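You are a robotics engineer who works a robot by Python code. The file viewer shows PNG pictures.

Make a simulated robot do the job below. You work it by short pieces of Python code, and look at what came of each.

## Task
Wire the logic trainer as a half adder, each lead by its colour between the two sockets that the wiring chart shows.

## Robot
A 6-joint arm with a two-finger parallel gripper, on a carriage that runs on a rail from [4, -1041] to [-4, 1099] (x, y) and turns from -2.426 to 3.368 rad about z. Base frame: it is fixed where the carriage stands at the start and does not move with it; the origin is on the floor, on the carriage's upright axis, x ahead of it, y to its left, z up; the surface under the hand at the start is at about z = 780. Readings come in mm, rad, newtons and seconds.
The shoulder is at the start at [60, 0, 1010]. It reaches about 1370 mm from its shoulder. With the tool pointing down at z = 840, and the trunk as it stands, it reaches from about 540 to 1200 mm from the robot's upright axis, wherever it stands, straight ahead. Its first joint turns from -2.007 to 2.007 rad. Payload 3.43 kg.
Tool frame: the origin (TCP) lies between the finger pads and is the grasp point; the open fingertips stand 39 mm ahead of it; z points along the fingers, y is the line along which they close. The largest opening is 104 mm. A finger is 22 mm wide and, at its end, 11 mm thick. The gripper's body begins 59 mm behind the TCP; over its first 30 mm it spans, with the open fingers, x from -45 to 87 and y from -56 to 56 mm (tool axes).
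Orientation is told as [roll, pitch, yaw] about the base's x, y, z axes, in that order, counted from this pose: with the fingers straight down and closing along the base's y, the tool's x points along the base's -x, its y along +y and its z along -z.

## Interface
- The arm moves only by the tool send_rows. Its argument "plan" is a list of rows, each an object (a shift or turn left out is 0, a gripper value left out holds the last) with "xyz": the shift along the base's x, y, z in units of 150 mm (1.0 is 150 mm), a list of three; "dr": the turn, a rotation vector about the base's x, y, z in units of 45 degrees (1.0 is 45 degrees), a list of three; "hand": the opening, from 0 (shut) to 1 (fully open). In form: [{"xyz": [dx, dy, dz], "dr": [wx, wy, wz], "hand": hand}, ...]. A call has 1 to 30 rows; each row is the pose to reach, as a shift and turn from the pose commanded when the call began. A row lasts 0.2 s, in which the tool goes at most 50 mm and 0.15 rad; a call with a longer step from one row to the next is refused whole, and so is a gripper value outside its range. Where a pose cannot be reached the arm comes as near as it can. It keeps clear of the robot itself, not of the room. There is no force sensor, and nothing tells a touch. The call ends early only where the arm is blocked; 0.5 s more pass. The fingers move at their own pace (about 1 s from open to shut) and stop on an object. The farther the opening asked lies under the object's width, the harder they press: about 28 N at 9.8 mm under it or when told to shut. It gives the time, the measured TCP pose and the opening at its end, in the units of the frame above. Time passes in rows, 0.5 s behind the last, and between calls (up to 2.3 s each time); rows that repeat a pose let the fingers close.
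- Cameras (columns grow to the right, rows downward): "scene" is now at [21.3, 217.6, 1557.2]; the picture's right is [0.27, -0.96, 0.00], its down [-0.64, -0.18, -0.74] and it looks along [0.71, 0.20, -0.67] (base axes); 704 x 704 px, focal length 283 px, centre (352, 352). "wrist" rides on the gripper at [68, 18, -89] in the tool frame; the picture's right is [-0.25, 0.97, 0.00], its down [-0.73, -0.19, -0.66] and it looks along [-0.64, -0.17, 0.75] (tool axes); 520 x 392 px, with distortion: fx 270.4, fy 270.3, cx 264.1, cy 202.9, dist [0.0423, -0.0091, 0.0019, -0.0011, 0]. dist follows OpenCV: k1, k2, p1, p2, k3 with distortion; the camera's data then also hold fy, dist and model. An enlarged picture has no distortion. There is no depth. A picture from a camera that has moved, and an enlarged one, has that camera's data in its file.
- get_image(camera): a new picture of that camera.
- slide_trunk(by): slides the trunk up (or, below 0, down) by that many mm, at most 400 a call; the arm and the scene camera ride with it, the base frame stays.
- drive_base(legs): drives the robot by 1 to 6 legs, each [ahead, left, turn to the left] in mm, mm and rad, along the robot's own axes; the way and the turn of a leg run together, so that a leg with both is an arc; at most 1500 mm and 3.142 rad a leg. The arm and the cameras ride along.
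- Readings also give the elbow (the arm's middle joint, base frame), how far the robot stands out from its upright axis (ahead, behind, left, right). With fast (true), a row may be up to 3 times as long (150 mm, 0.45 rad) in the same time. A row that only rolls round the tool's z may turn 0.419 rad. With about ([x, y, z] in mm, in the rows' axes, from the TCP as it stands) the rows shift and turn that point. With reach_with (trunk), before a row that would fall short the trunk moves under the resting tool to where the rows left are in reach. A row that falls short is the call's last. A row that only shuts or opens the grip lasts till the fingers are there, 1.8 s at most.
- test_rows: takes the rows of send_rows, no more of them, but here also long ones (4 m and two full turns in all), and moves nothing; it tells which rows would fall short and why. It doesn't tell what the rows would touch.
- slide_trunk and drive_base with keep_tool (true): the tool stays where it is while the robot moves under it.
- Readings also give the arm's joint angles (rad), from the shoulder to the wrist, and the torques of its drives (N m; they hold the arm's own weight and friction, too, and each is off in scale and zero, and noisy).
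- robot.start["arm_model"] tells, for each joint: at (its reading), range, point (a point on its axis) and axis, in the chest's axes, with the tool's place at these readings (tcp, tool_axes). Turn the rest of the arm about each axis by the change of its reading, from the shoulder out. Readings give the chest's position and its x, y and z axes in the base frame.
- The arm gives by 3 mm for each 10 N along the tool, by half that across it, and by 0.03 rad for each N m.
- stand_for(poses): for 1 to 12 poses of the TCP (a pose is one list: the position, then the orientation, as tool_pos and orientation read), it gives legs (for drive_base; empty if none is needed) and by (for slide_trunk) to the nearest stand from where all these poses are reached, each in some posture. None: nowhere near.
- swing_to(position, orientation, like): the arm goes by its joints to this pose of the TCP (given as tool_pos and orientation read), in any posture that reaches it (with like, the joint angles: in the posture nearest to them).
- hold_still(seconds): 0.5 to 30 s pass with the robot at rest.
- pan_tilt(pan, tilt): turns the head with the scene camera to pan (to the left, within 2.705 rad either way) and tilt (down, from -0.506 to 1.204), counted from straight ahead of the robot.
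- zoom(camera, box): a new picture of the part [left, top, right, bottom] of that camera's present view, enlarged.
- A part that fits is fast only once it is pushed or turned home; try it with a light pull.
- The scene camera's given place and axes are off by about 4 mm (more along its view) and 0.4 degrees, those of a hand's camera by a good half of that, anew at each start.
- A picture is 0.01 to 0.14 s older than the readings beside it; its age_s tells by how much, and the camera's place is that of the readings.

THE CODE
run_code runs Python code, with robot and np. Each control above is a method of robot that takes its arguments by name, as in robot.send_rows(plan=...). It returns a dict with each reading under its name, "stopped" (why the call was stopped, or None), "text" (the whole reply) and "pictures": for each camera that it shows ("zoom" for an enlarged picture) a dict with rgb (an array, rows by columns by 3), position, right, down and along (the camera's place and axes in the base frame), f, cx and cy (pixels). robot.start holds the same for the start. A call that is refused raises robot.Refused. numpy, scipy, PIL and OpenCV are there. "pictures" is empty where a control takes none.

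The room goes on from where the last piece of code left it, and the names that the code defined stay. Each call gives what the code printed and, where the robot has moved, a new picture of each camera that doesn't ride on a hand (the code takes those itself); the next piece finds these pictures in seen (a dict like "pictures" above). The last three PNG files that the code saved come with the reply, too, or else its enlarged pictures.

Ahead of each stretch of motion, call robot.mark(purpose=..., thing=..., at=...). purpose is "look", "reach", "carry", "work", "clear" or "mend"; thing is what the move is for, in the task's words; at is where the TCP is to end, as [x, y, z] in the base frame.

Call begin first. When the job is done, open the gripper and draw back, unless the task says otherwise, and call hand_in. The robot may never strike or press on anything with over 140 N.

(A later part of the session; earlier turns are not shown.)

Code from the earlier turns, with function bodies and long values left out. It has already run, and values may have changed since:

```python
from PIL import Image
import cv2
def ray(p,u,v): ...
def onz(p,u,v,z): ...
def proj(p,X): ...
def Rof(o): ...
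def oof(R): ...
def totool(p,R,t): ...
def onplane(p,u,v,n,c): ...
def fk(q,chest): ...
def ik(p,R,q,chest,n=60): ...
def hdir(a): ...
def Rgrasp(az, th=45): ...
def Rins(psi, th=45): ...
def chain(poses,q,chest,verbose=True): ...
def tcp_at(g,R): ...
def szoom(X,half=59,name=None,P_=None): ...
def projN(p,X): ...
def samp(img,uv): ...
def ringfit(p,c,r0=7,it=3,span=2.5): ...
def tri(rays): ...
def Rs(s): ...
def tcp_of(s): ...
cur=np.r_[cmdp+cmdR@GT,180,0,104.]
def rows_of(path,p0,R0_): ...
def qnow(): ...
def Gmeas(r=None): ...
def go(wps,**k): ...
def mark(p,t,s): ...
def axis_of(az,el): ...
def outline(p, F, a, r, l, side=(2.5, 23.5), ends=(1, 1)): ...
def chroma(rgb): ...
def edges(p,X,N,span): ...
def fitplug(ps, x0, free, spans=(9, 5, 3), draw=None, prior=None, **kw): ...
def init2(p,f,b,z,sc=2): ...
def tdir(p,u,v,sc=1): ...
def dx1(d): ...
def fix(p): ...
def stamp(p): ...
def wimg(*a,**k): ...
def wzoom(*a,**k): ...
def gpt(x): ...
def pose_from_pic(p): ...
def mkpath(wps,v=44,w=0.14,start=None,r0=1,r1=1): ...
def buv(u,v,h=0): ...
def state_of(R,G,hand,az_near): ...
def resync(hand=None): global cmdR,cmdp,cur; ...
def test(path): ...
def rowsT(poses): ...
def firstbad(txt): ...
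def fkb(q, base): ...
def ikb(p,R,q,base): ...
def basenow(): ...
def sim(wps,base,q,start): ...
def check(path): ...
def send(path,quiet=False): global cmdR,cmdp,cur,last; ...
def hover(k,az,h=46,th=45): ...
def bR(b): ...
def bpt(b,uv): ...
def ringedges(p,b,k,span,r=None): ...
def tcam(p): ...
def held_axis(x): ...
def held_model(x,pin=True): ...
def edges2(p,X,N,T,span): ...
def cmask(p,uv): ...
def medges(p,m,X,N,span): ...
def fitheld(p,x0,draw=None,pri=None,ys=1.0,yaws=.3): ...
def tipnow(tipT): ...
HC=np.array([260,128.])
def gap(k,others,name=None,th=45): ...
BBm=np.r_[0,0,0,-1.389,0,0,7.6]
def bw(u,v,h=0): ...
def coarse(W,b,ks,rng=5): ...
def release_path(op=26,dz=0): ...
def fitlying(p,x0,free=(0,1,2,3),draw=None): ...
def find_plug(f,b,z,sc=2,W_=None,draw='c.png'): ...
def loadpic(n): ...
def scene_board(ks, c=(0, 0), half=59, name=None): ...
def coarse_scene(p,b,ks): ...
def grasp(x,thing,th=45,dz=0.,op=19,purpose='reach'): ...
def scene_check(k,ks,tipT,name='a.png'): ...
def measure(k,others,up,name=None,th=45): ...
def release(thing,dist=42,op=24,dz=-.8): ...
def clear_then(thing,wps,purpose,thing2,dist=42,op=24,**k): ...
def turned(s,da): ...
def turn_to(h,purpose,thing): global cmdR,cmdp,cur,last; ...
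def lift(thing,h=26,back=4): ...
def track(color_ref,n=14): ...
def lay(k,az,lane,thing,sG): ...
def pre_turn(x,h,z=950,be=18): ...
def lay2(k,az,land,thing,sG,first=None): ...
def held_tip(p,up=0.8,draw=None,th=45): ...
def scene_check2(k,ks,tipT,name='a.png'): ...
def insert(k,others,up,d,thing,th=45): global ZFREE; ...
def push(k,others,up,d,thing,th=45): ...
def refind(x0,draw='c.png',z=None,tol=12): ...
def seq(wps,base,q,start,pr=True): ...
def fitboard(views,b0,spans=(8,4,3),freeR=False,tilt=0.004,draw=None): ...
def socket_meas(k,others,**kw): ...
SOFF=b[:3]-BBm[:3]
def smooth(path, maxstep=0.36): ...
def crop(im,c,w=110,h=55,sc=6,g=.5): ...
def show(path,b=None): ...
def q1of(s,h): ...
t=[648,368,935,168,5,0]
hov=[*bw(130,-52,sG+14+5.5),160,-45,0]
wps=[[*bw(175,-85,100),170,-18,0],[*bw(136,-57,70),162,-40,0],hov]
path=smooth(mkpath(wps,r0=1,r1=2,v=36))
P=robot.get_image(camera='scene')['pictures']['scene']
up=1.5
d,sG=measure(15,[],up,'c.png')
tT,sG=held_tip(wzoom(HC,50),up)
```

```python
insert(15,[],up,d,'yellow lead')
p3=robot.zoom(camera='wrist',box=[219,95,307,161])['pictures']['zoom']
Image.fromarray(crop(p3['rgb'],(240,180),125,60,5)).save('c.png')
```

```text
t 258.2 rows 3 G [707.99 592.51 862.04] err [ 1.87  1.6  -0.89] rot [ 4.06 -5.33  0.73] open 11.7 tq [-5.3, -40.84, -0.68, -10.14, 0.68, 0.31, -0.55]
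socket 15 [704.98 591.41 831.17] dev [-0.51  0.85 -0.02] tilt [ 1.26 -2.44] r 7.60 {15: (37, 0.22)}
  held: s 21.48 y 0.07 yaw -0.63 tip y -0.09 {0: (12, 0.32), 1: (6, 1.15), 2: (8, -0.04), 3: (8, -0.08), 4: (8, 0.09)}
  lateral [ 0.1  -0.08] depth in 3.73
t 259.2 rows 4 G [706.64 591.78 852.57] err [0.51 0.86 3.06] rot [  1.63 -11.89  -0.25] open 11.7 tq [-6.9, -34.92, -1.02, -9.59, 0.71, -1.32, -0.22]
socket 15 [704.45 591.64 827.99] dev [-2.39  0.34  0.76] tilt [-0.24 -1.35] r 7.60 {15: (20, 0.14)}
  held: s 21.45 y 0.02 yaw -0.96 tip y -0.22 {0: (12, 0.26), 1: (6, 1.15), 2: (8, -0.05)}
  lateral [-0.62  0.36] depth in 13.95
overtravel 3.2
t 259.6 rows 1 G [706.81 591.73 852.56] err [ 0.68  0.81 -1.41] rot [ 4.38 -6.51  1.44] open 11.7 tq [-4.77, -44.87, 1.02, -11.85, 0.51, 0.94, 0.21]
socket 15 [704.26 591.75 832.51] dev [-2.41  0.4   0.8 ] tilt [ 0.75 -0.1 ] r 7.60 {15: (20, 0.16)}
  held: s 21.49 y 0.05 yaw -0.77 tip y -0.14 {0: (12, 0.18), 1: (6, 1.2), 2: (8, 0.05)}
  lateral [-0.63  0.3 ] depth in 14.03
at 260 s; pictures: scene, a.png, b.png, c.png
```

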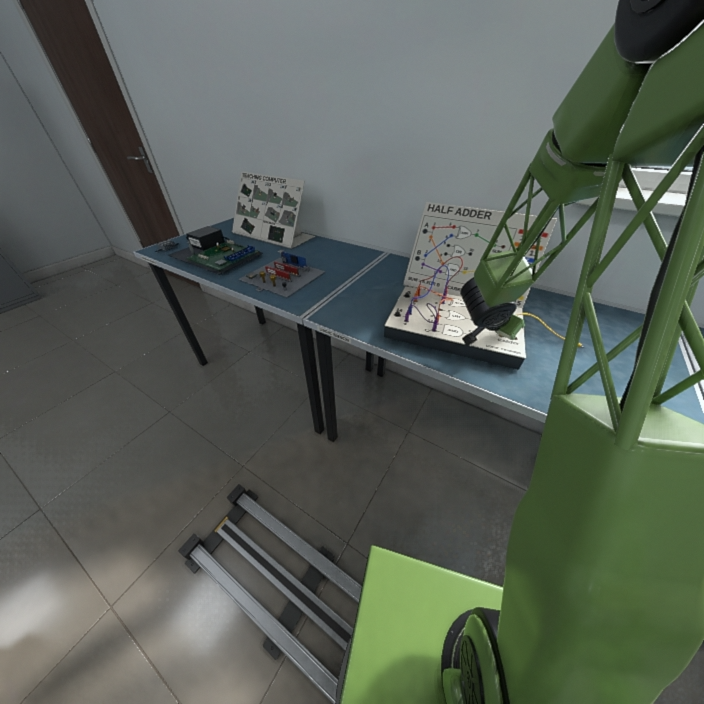

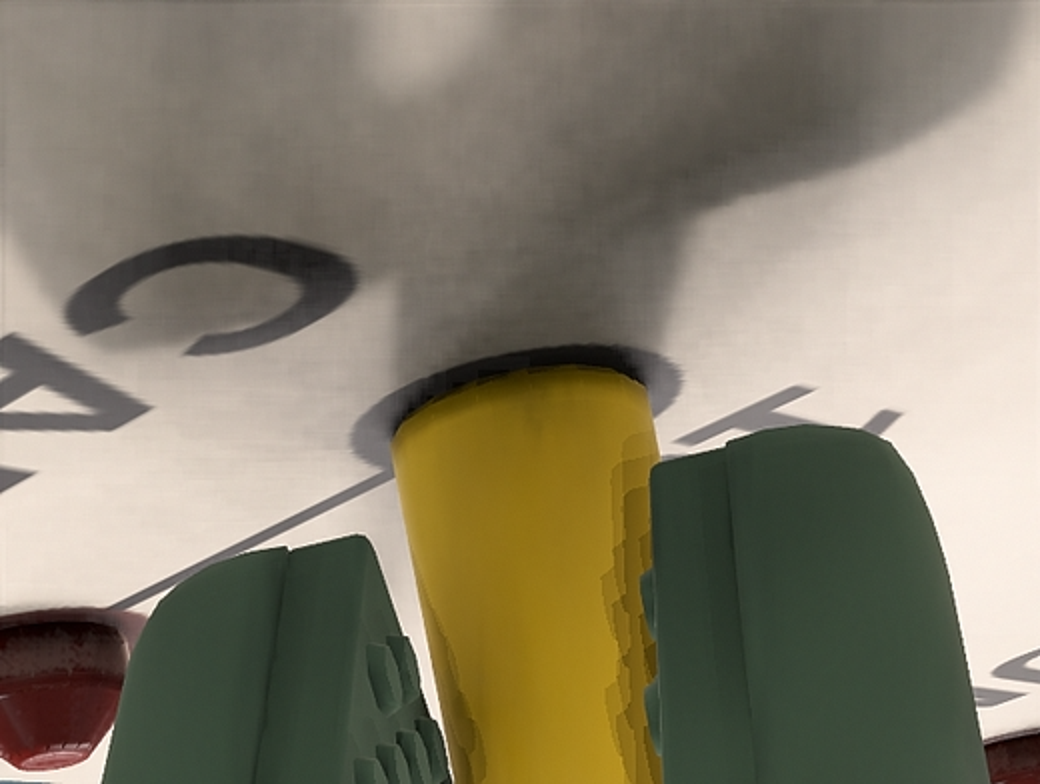

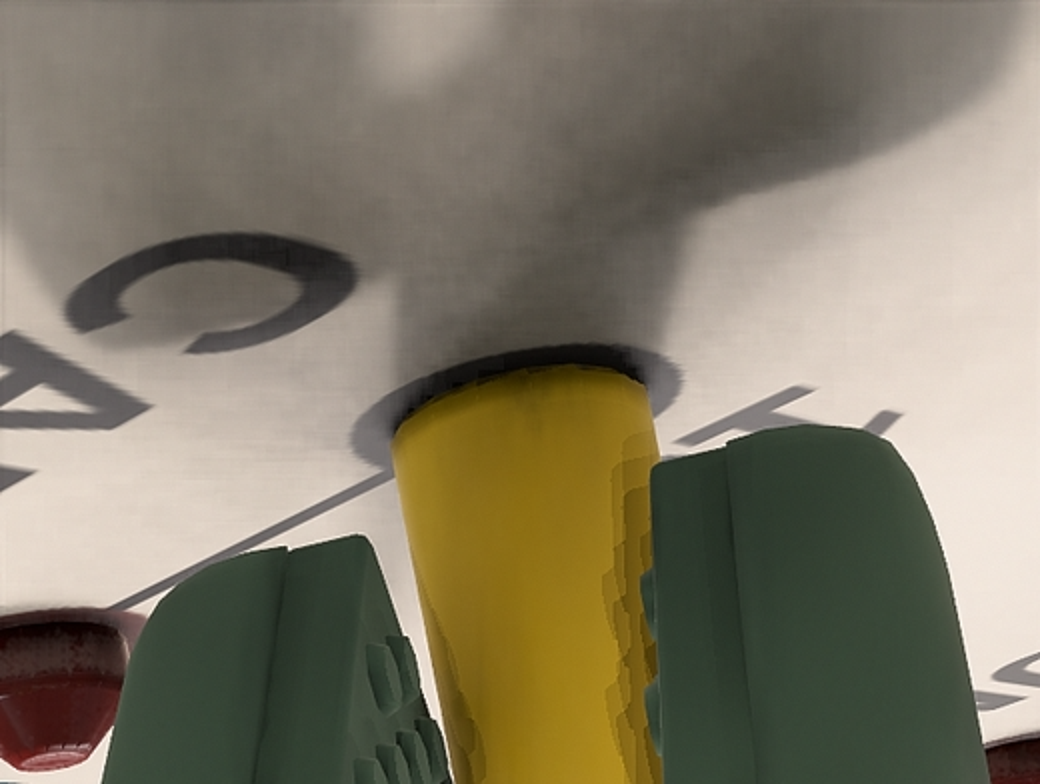

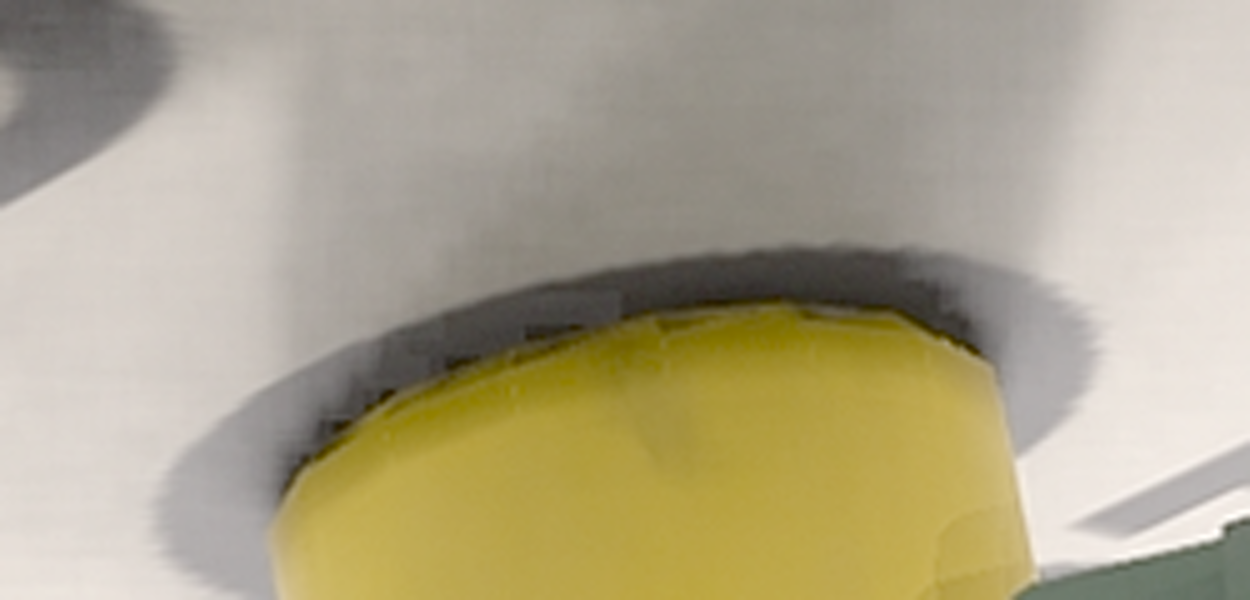

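```python
W=wimg('a.png')
q,b_,info=scene_board([10,13],c=(60,-40),half=59); print(b_-BBm,info)
P=robot.get_image(camera='scene')['pictures']['scene']; p=szoom([825,395,786],59,'b.png',P)
PY=dict(p); Rr=bR(BBm)@bR(b_).T; PY['position']=BBm[:3]+Rr@(p['position']-b_[:3])
for k in('right','down','along'): PY[k]=Rr@p[k]
WY=wzoom(projN(W,[[825,395,786]])[0],44,'c.png')
```

```text
[ -7.01 -10.55   2.01  -0.02   0.     0.     0.  ] {10: (18, 0.94), 13: (12, 0.59)}
at 260 s; pictures: a.png, b.png, c.png
```

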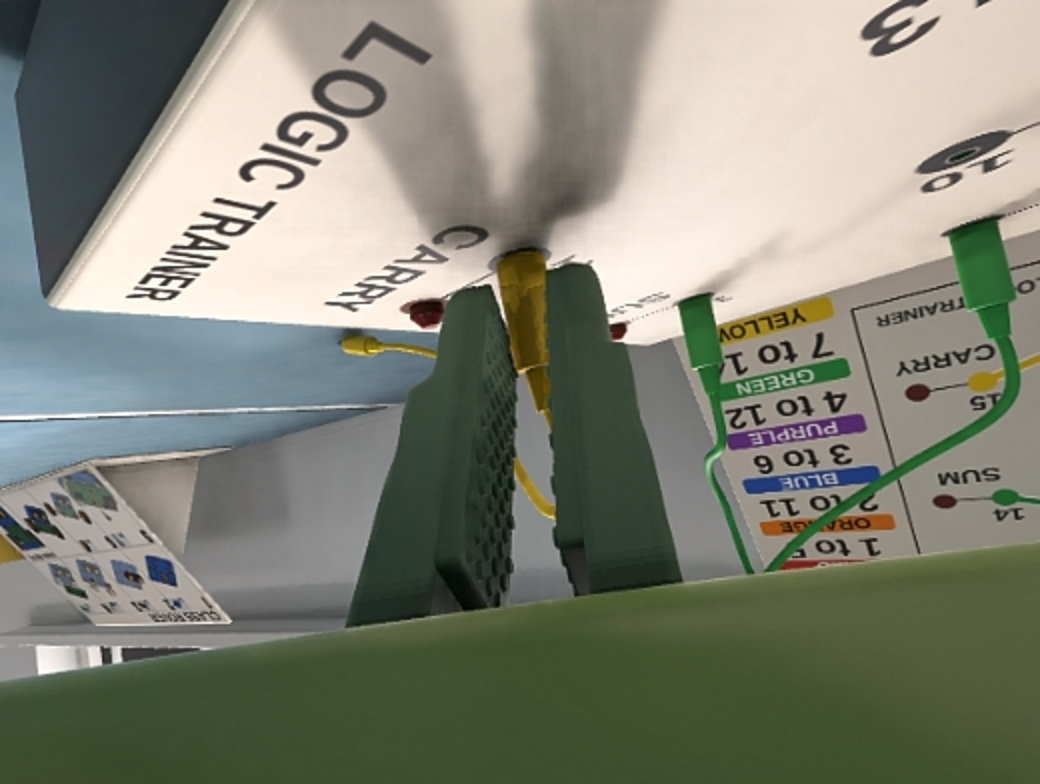

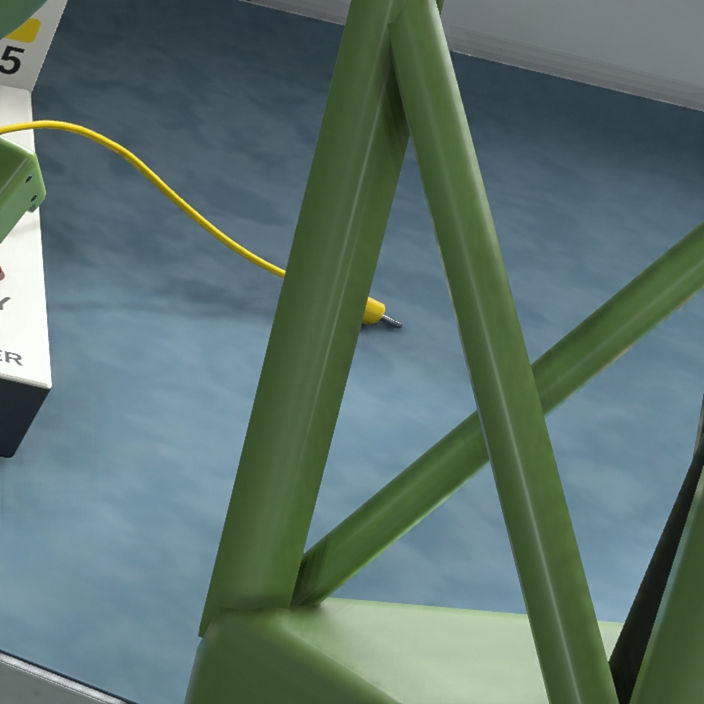

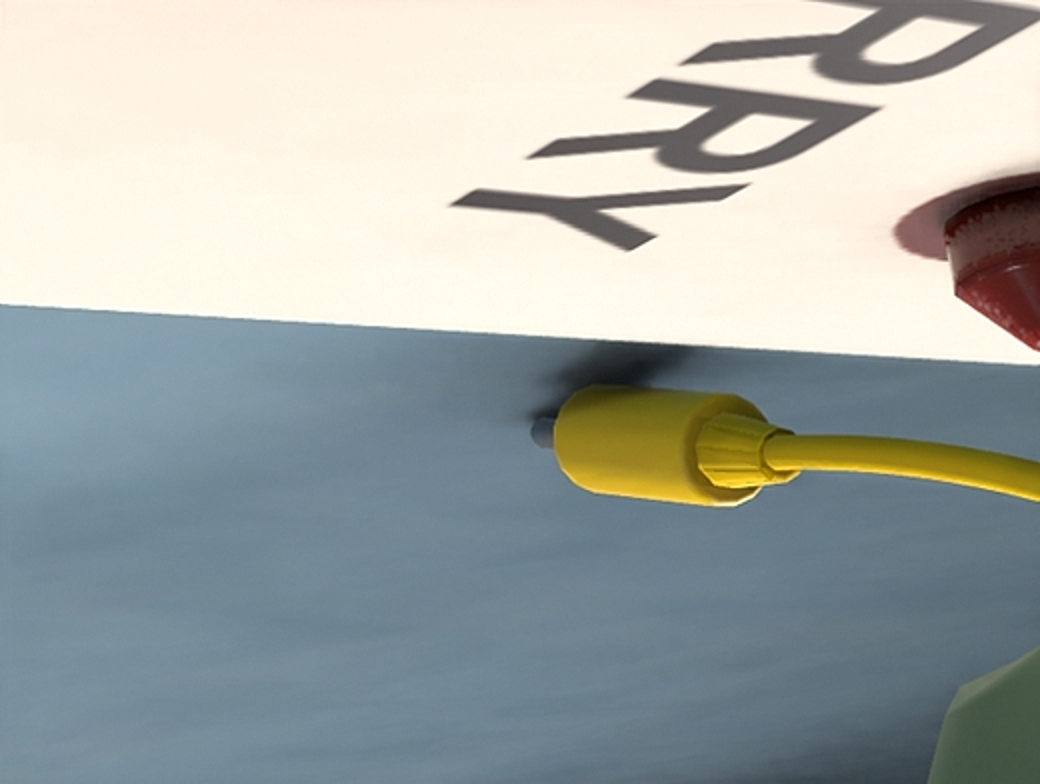

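```python
PY=dict(p); PY['position']=p['position']-SOFF
def ray(p,u,v):
    d=p['along']+p['right']*(u-p['cx'])/p['f']+p['down']*(v-p['cy'])/p['f']; return np.array(p['position']),d/np.linalg.norm(d)
def tri(rs):
    A=sum(np.eye(3)-np.outer(d,d) for o,d in rs); b=sum((np.eye(3)-np.outer(d,d))@o for o,d in rs); X=np.linalg.solve(A,b)
    return X,[round(float(np.linalg.norm((np.eye(3)-np.outer(d,d))@(X-o))),2) for o,d in rs]
T_,e=tri([ray(PY,401,325),ray(WY,270,216)]); print('tip',T_,e)
F_,e=tri([ray(PY,378,315),ray(WY,298,219)]); print('front',F_,e)
a=(T_-F_); print(np.linalg.norm(a),np.degrees(np.arctan2(a[1],a[0]))%360,np.degrees(np.arcsin(a[2]/np.linalg.norm(a))))
# rear face centre on the wrist ray, 26 mm from the front
o,dr=ray(WY,362,224.5)
ts=np.linspace(250,400,1501); dd=np.abs(np.linalg.norm(o+np.outer(ts,dr)-F_,axis=1)-26); i=np.argmin(dd+(ts>np.linalg.norm(F_-o))*100); Rr_=o+ts[i]*dr
a=F_-Rr_; print(Rr_,np.degrees(np.arctan2(a[1],a[0]))%360,np.degrees(np.arcsin(a[2]/np.linalg.norm(a))))
```

```text
tip [847.27 374.29 783.81] [1.12, 1.12]
front [844.48 385.53 787.48] [0.83, 0.83]
12.14791687229491 283.9528659143485 -17.581470384027572
[838.15 409.65 794.92] 284.6890704195796 -16.62388942509494
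at 260 s; pictures: none, as the robot has not moved
```

```python
x=np.array([844.5,385.5,787.5,284.5,-17,6,26.]); G_=gpt(x); print(G_)
s=cur.copy(); s[2]-=.8; s[5]=24
back=s.copy(); back[:3]+=hdir(160)*22+[0,0,40]; back[4]=-42
pre=[*(G_+[0,0,32]),x[3],30,26]
wps=[back,[715,560,950,195,-15,26],[790,465,925,250,15,26],[*(G_+hdir(104)*8+[0,0,70]),278,27,26],pre]
raw=np.vstack([[s],mkpath(wps,start=s,r0=2,r1=2)])
path=np.vstack([[s],smooth(raw)[1:]]); path[:4,5]=24; path[4:,5]=26
print(check(path)); show(path)
print(q1of([*G_,284.5,28,0],.29),q1of([*G_[:2],786,284.5,45,0],.29))
```

```text
[839.54 404.66 793.55]
{'n': 25, 'margin': array([1.78, 0.56, 0.25, 0.99, 0.92, 0.46]), 'q1': (np.float64(-0.17), np.float64(0.17)), 'q6': np.float64(0.34), 'step': array([0.04, 0.05, 0.05, 0.27, 0.1 , 0.35])}
[706. 591. 853. 160. -45.  24.] [-0.15  0.39  2.31 -1.87  0.55  2.54] G [131. -53.  23.] cam [  50. -156.   46.]
[700. 593. 864. 160. -44.  24.] [-0.16  0.37  2.31 -1.81  0.54  2.48] G [127. -59.  34.] cam [  47. -161.   58.]
[687. 598. 887. 160. -43.  24.] [-0.17  0.33  2.3  -1.66  0.52  2.33] G [120. -71.  57.] cam [  40. -173.   85.]
[687. 596. 910. 162. -38.  24.] [-0.14  0.28  2.25 -1.4   0.44  2.  ] G [123. -71.  80.] cam [  48. -173.  118.]
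[690. 592. 923. 166. -34.  26.] [-0.1   0.26  2.22 -1.14  0.38  1.66] G [127. -69.  93.] cam [  60. -173.  140.]
[694. 588. 931. 170. -31.  26.] [-0.06  0.25  2.19 -0.87  0.34  1.31] G [132. -66. 100.] cam [  74. -172.  154.]
[697. 583. 937. 175. -28.  26.] [-0.03  0.25  2.16 -0.61  0.34  0.96] G [137. -64. 106.] cam [  88. -171.  166.]
[701. 578. 942. 179. -25.  26.] [ 0.    0.24  2.13 -0.35  0.37  0.61] G [142. -61. 112.] cam [ 103. -169.  177.]
[706. 572. 947. 185. -21.  26.] [ 0.04  0.25  2.09 -0.13  0.44  0.27] G [150. -57. 116.] cam [ 123. -164.  190.]
[712. 564. 949. 192. -17.  26.] [ 0.07  0.27  2.04 -0.01  0.54  0.02] G [158. -53. 119.] cam [ 143. -156.  200.]
[718. 556. 950. 198. -13.  26.] [ 0.1   0.29  2.    0.05  0.63 -0.15] G [168. -48. 120.] cam [ 163. -147.  207.]
[725. 546. 949. 204.  -9.  26.] [ 0.12  0.31  1.95  0.06  0.73 -0.29] G [178. -42. 119.] cam [ 183. -135.  213.]
[733. 536. 947. 211.  -5.  26.] [ 0.13  0.34  1.9   0.05  0.82 -0.41] G [190. -37. 117.] cam [ 203. -122.  217.]
[742. 525. 945. 217.  -2.  26.] [ 0.15  0.36  1.86  0.02  0.89 -0.52] G [202. -30. 115.] cam [ 222. -108.  220.]
[751. 513. 942. 224.   2.  26.] [ 0.15  0.39  1.82 -0.02  0.96 -0.62] G [216. -23. 112.] cam [240. -93. 222.]
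[761. 501. 939. 231.   5.  26.] [ 0.16  0.42  1.78 -0.08  1.01 -0.71] G [229. -16. 108.] cam [257. -77. 222.]
[771. 488. 934. 237.   9.  26.] [ 0.16  0.44  1.75 -0.14  1.05 -0.8 ] G [243.  -8. 104.] cam [273. -61. 222.]
[781. 476. 930. 244.  12.  26.] [ 0.16  0.46  1.73 -0.2   1.08 -0.88] G [258.  -1.  99.] cam [288. -45. 220.]
[791. 464. 924. 251.  15.  26.] [ 0.16  0.48  1.72 -0.27  1.08 -0.96] G [272.   7.  94.] cam [301. -30. 217.]
[804. 450. 916. 258.  18.  26.] [ 0.16  0.5   1.71 -0.35  1.07 -1.04] G [287.  17.  86.] cam [314. -14. 211.]
[819. 436. 903. 264.  21.  26.] [ 0.17  0.52  1.71 -0.42  1.04 -1.11] G [303.  29.  72.] cam [328.   3. 200.]
[831. 423. 885. 271.  24.  26.] [ 0.17  0.54  1.72 -0.51  0.98 -1.16] G [319.  39.  54.] cam [340.  17. 183.]
[838. 412. 863. 278.  27.  26.] [ 0.17  0.56  1.76 -0.61  0.91 -1.19] G [331.  44.  32.] cam [348.  25. 162.]
[839. 407. 839. 283.  29.  26.] [ 0.17  0.57  1.8  -0.7   0.85 -1.17] G [336.  44.   9.] cam [350.  27. 139.]
[840. 405. 826. 284.  30.  26.] [ 0.17  0.58  1.82 -0.75  0.81 -1.15] G [338.  44.  -5.] cam [351.  27. 126.]
[ 0.18  0.61  1.84 -0.74  0.76 -1.14] [ 0.1   0.66  1.88 -1.1   0.92 -0.79]
at 260 s; pictures: none, as the robot has not moved
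```

```python
mark('clear','yellow lead',path[3]); send(path[:4]); rest=path[4:]
W=wimg('a.png')
P=robot.get_image(camera='scene')['pictures']['scene']; p=szoom([825,395,786],59,'b.png',P); PY=dict(p); PY['position']=p['position']-SOFF
WY=wzoom(projN(W,[[840,400,790]])[0],44,'c.png')
print(projN(WY,[T_,F_,Rr_])*2,projN(PY,[T_,F_,Rr_]))
```

```text
t 261.1 rows 4 G [688.95 597.72 909.18] err [ 1.46  1.68 -0.75] rot [ 5.61 -0.55 -0.87] open 24.5 tq [-4.3, -41.13, -0.4, -12.95, 0.16, 0.52, 0.52]
[[403.35 426.88]
 [454.59 420.18]
 [569.85 400.54]] [[400.41 327.5 ]
 [377.56 316.92]
 [328.07 295.27]]
at 261 s; pictures: scene, a.png, b.png, c.png
```

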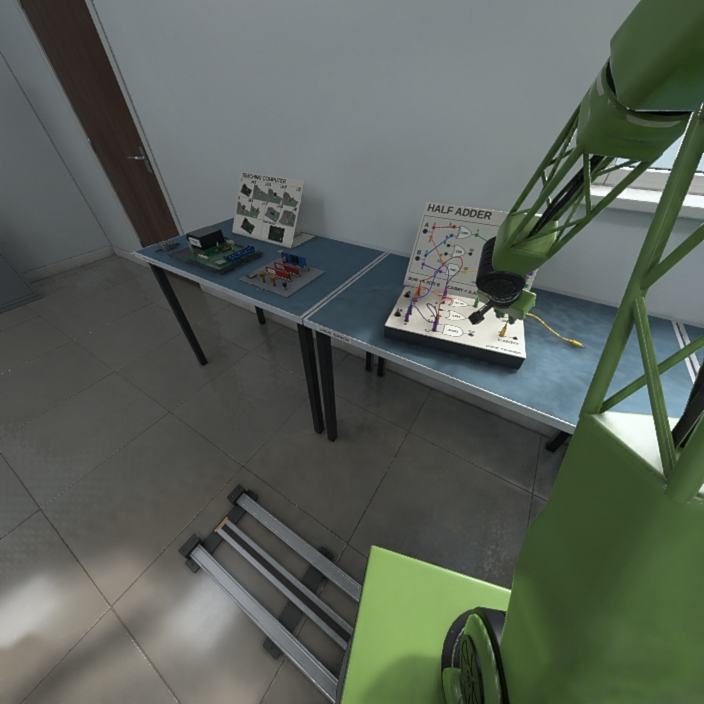

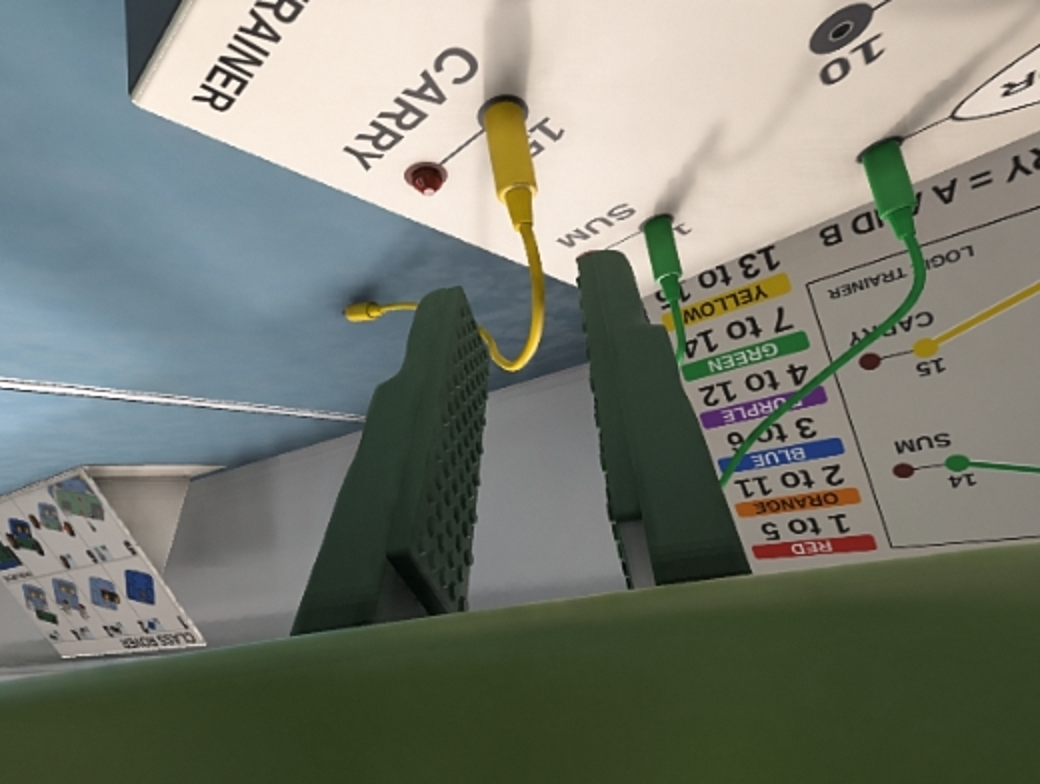

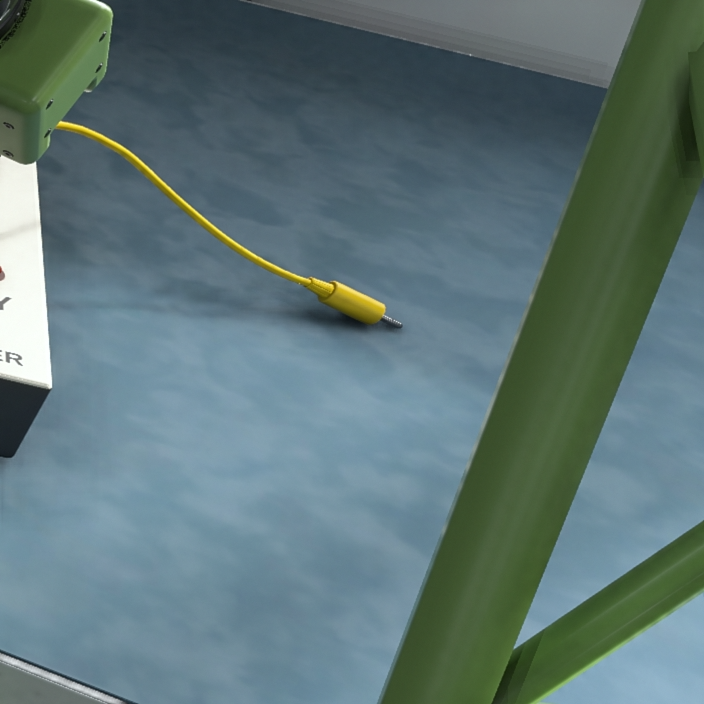

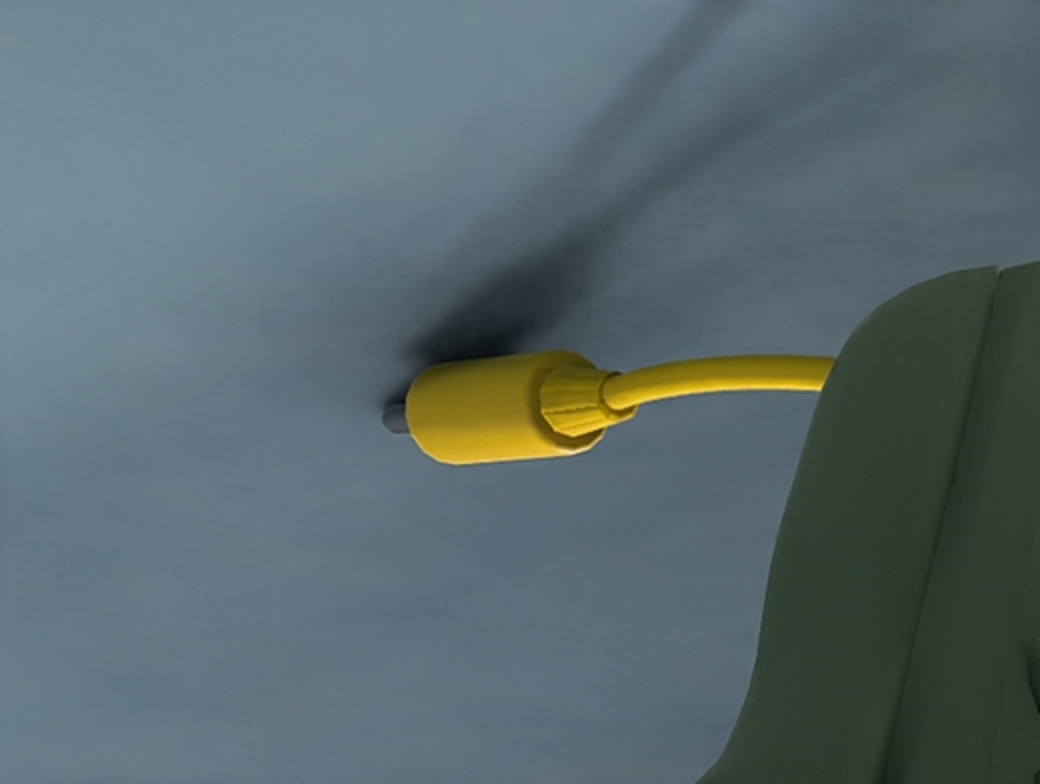

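```python
PY0=PY; WY0=WY
mark('reach','yellow lead',rest[-1]); send(rest)
W=wimg('a.png')
print(projN(W,[T_,F_,Rr_])*2)
WZ=wzoom(projN(W,[F_-axis_of(284.5,-17)*8])[0],60,'c.png')
P=robot.get_image(camera='scene')['pictures']['scene']; p=szoom([825,395,786],59,'b.png',P)
```

```text
t 266.2 rows 21 G [841.77 406.09 823.4 ] err [ 2.23  1.43 -2.15] rot [ 0.47  4.59 -6.37] open 25.6 tq [-4.2, -58.46, -0.43, -14.44, -0.01, 0.37, -0.07]
[[528.85 233.6 ]
 [535.88 272.34]
 [552.64 357.49]]
at 266 s; pictures: scene, a.png, c.png, b.png
```

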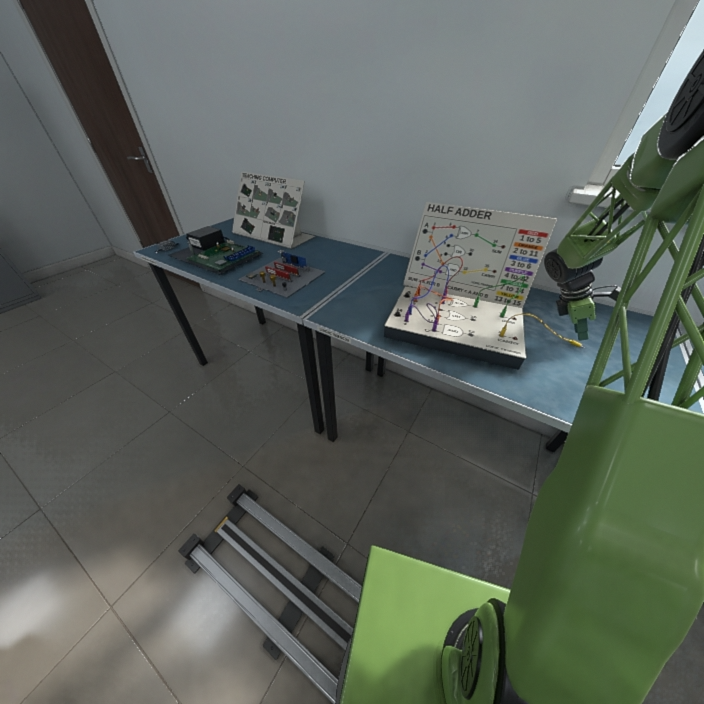

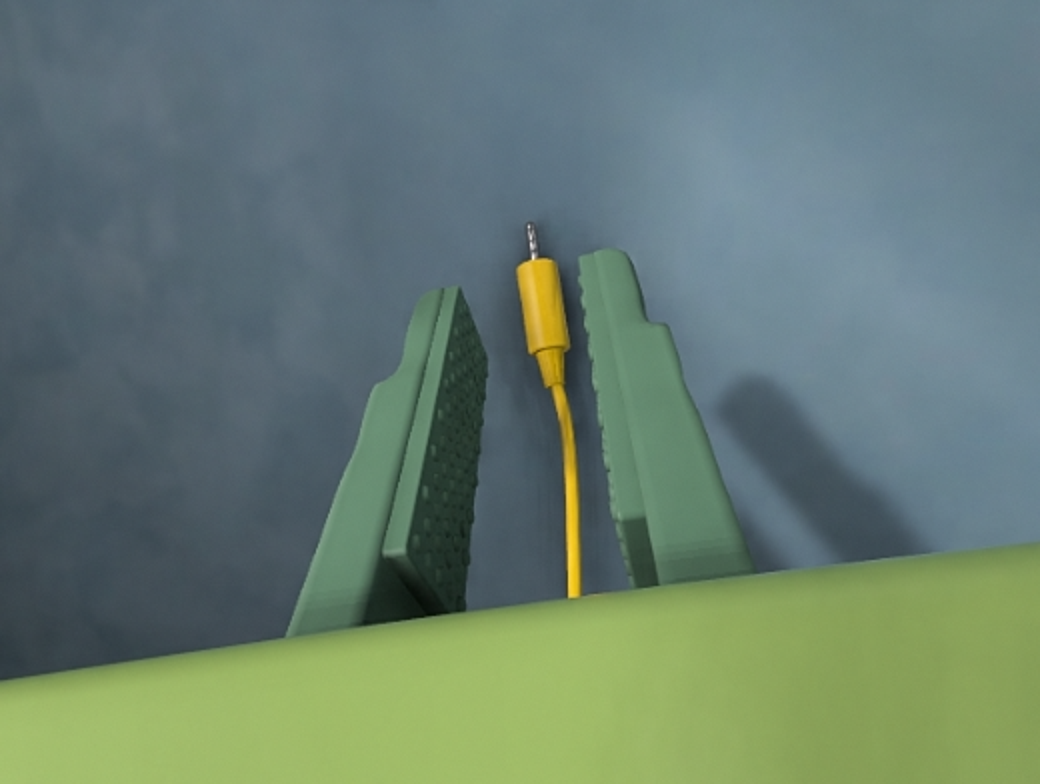

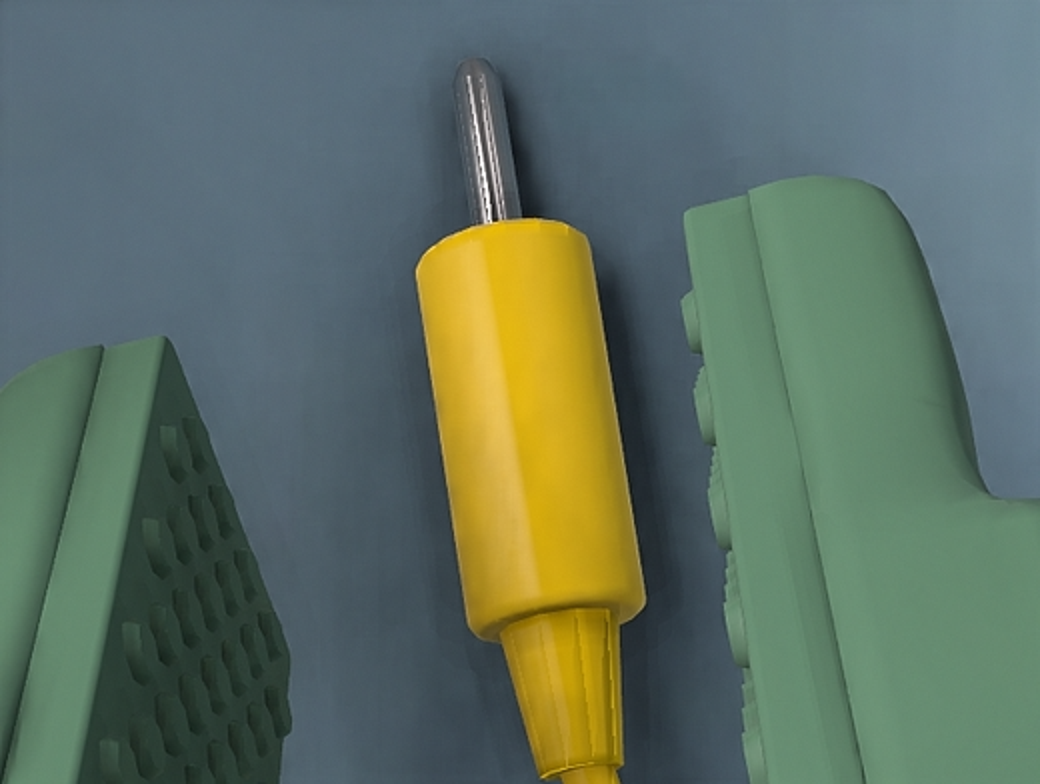

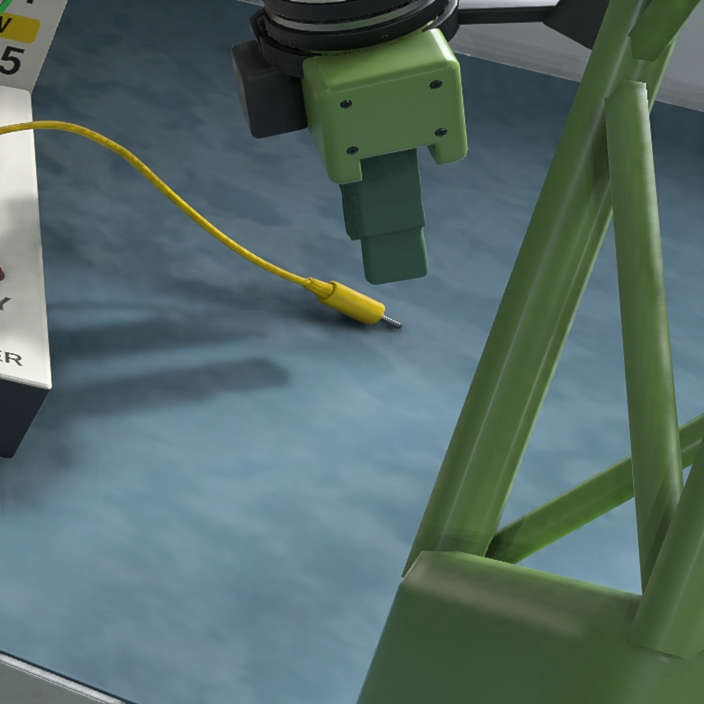

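```python
x0=np.array([*F_,284.5,-17,6,26.])
o,dr=ray(W,538.5/2-.25,265/2-.25); x0[:3]=o+dr*(788.5-o[2])/dr[2]
x,e,n=fitlying(WZ,x0,free=(0,1,2,3),draw='a.png'); print(x,e,n)
x2,e,n=fitplug([WZ],x,(0,1,2,3,4),spans=(3,2.5)); print('el free',x2,e,n)
# scene: dip with the azimuth fixed
PS=dict(p); PS['position']=p['position']-SOFF
xs=x.copy(); o,dr=ray(PS,378,315); xs[:3]=o+dr*np.linalg.norm(x[:3]-o)
xs,e,n=fitplug([PS],xs,(1,2,4),spans=(3,2.5,2),draw='b.png'); print('scene',xs,e,n)
xw=x.copy(); o,dr=ray(WY0,452/2,414/2); xw[:3]=o+dr*np.linalg.norm(x[:3]-o)
xw,e,n=fitplug([WY0],xw,(0,2,4),spans=(5,3,2.5),draw='c.png'); print('far wrist',xw,e,n)
```

```text
[844.4  383.79 787.35 282.25 -17.     6.    26.  ] 0.15079608711692077 40
el free [844.45 384.17 786.08 283.   -23.83   6.    26.  ] 0.14756398624743333 40
scene [845.36 386.99 788.1  282.25 -17.67   6.    26.  ] 0.2692501942162964 40
far wrist [844.07 384.85 786.48 282.25 -18.17   6.    26.  ] 0.1648533635224655 40
at 266 s; pictures: a.png, b.png, c.png
```

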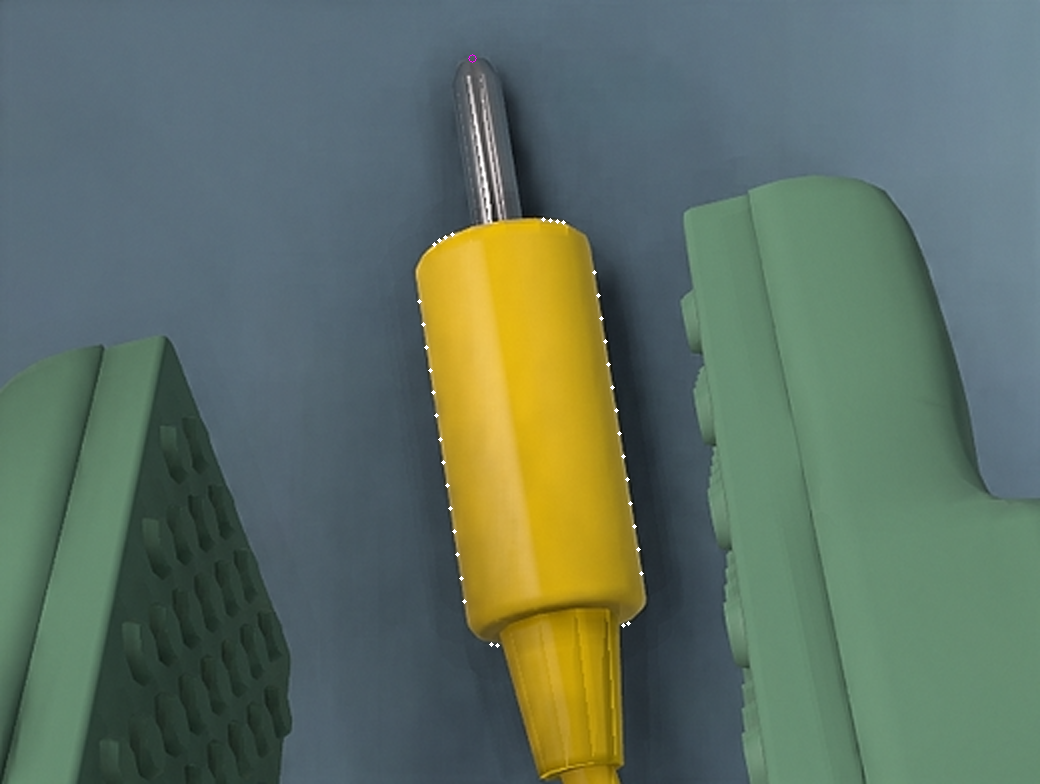

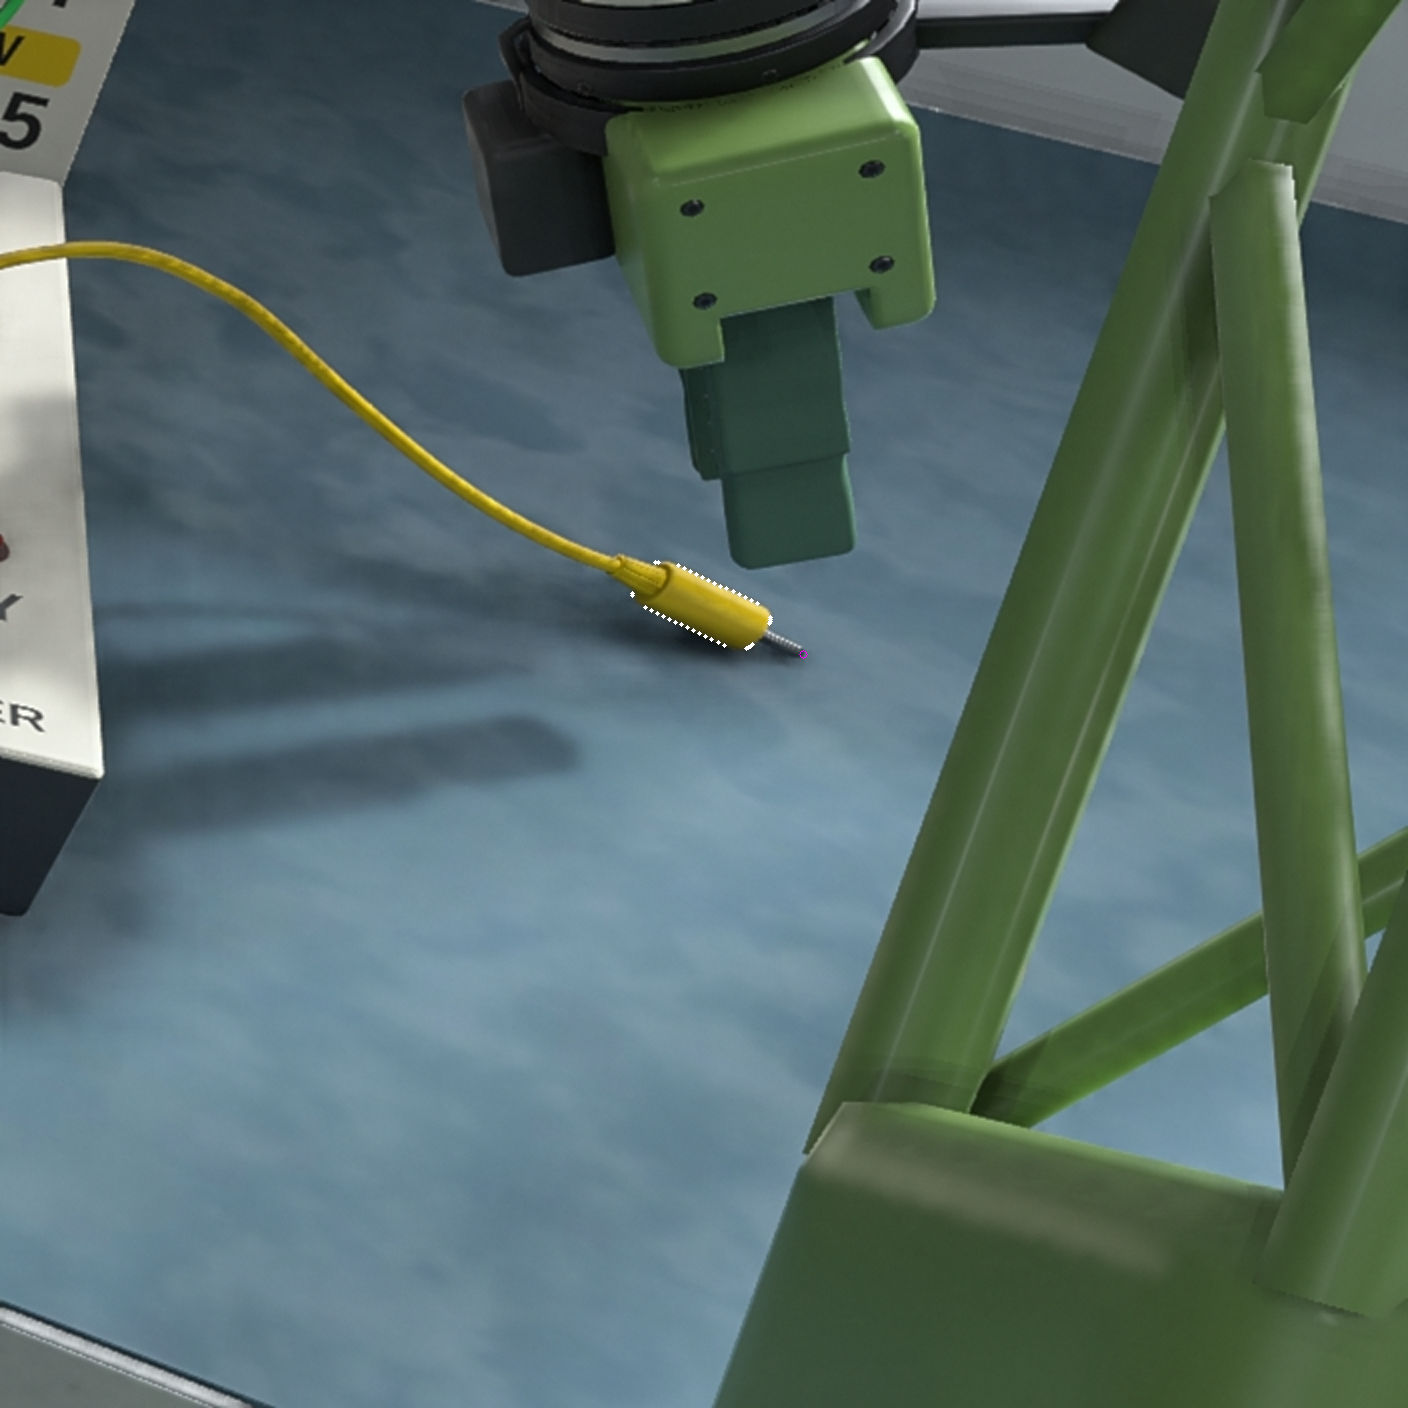

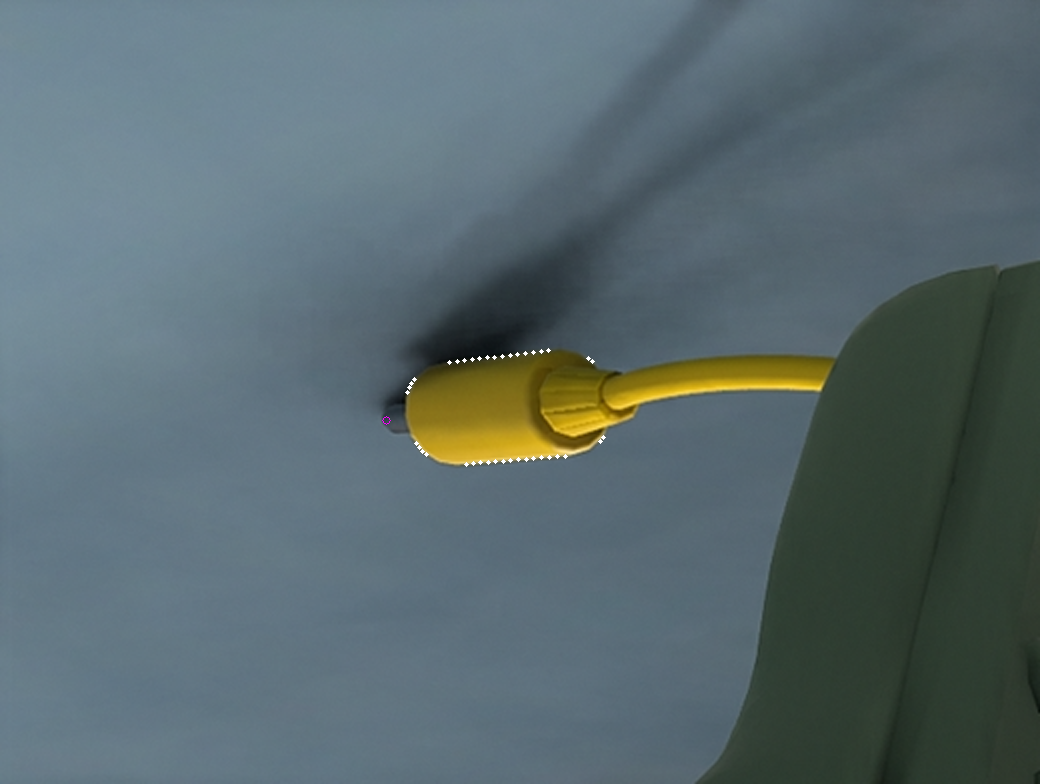

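```python
x[4]=-18; x[2]=787.5
print(gpt(x))
grasp(x,'yellow lead',th=27,dz=-1.8,op=21)
tipT,sG=lift('yellow lead',h=24,back=8)
P=robot.get_image(camera='scene')['pictures']['scene']; p=szoom(Gmeas()+SOFF,59,None,P); PS=dict(p); PS['position']=p['position']-SOFF
u=proj(PS,Gmeas()).astype(int); Image.fromarray(cv2.resize(p['rgb'][u[1]-80:u[1]+80,u[0]-80:u[0]+100],None,fx=5,fy=5,interpolation=cv2.INTER_CUBIC)).save('b.png')
```

```text
[840.22 403.02 793.9 ]
t 268.2 rows 6 G [841.68 404.91 789.57] err [ 1.46  1.88 -2.52] rot [-2.33 -2.32 -3.69] open 12.2 tq [-5.68, -60.16, 0.02, -14.36, 0.12, 0.4, 0.01]
t 269.3 rows 3 G [840.16 414.1  813.67] err [ 1.64  3.26 -2.42] rot [-2.51 -1.45 -4.15] open 12.2 tq [-5.77, -60.13, -0.87, -16.3, -0.12, 0.39, 0.21]
  held: s 20.02 y -0.01 yaw 0.70 tip y 0.16 {0: (11, -0.46), 2: (8, 0.04), 3: (8, 0.12), 4: (4, -0.16)}
at 269 s; pictures: scene, a.png, b.png
```

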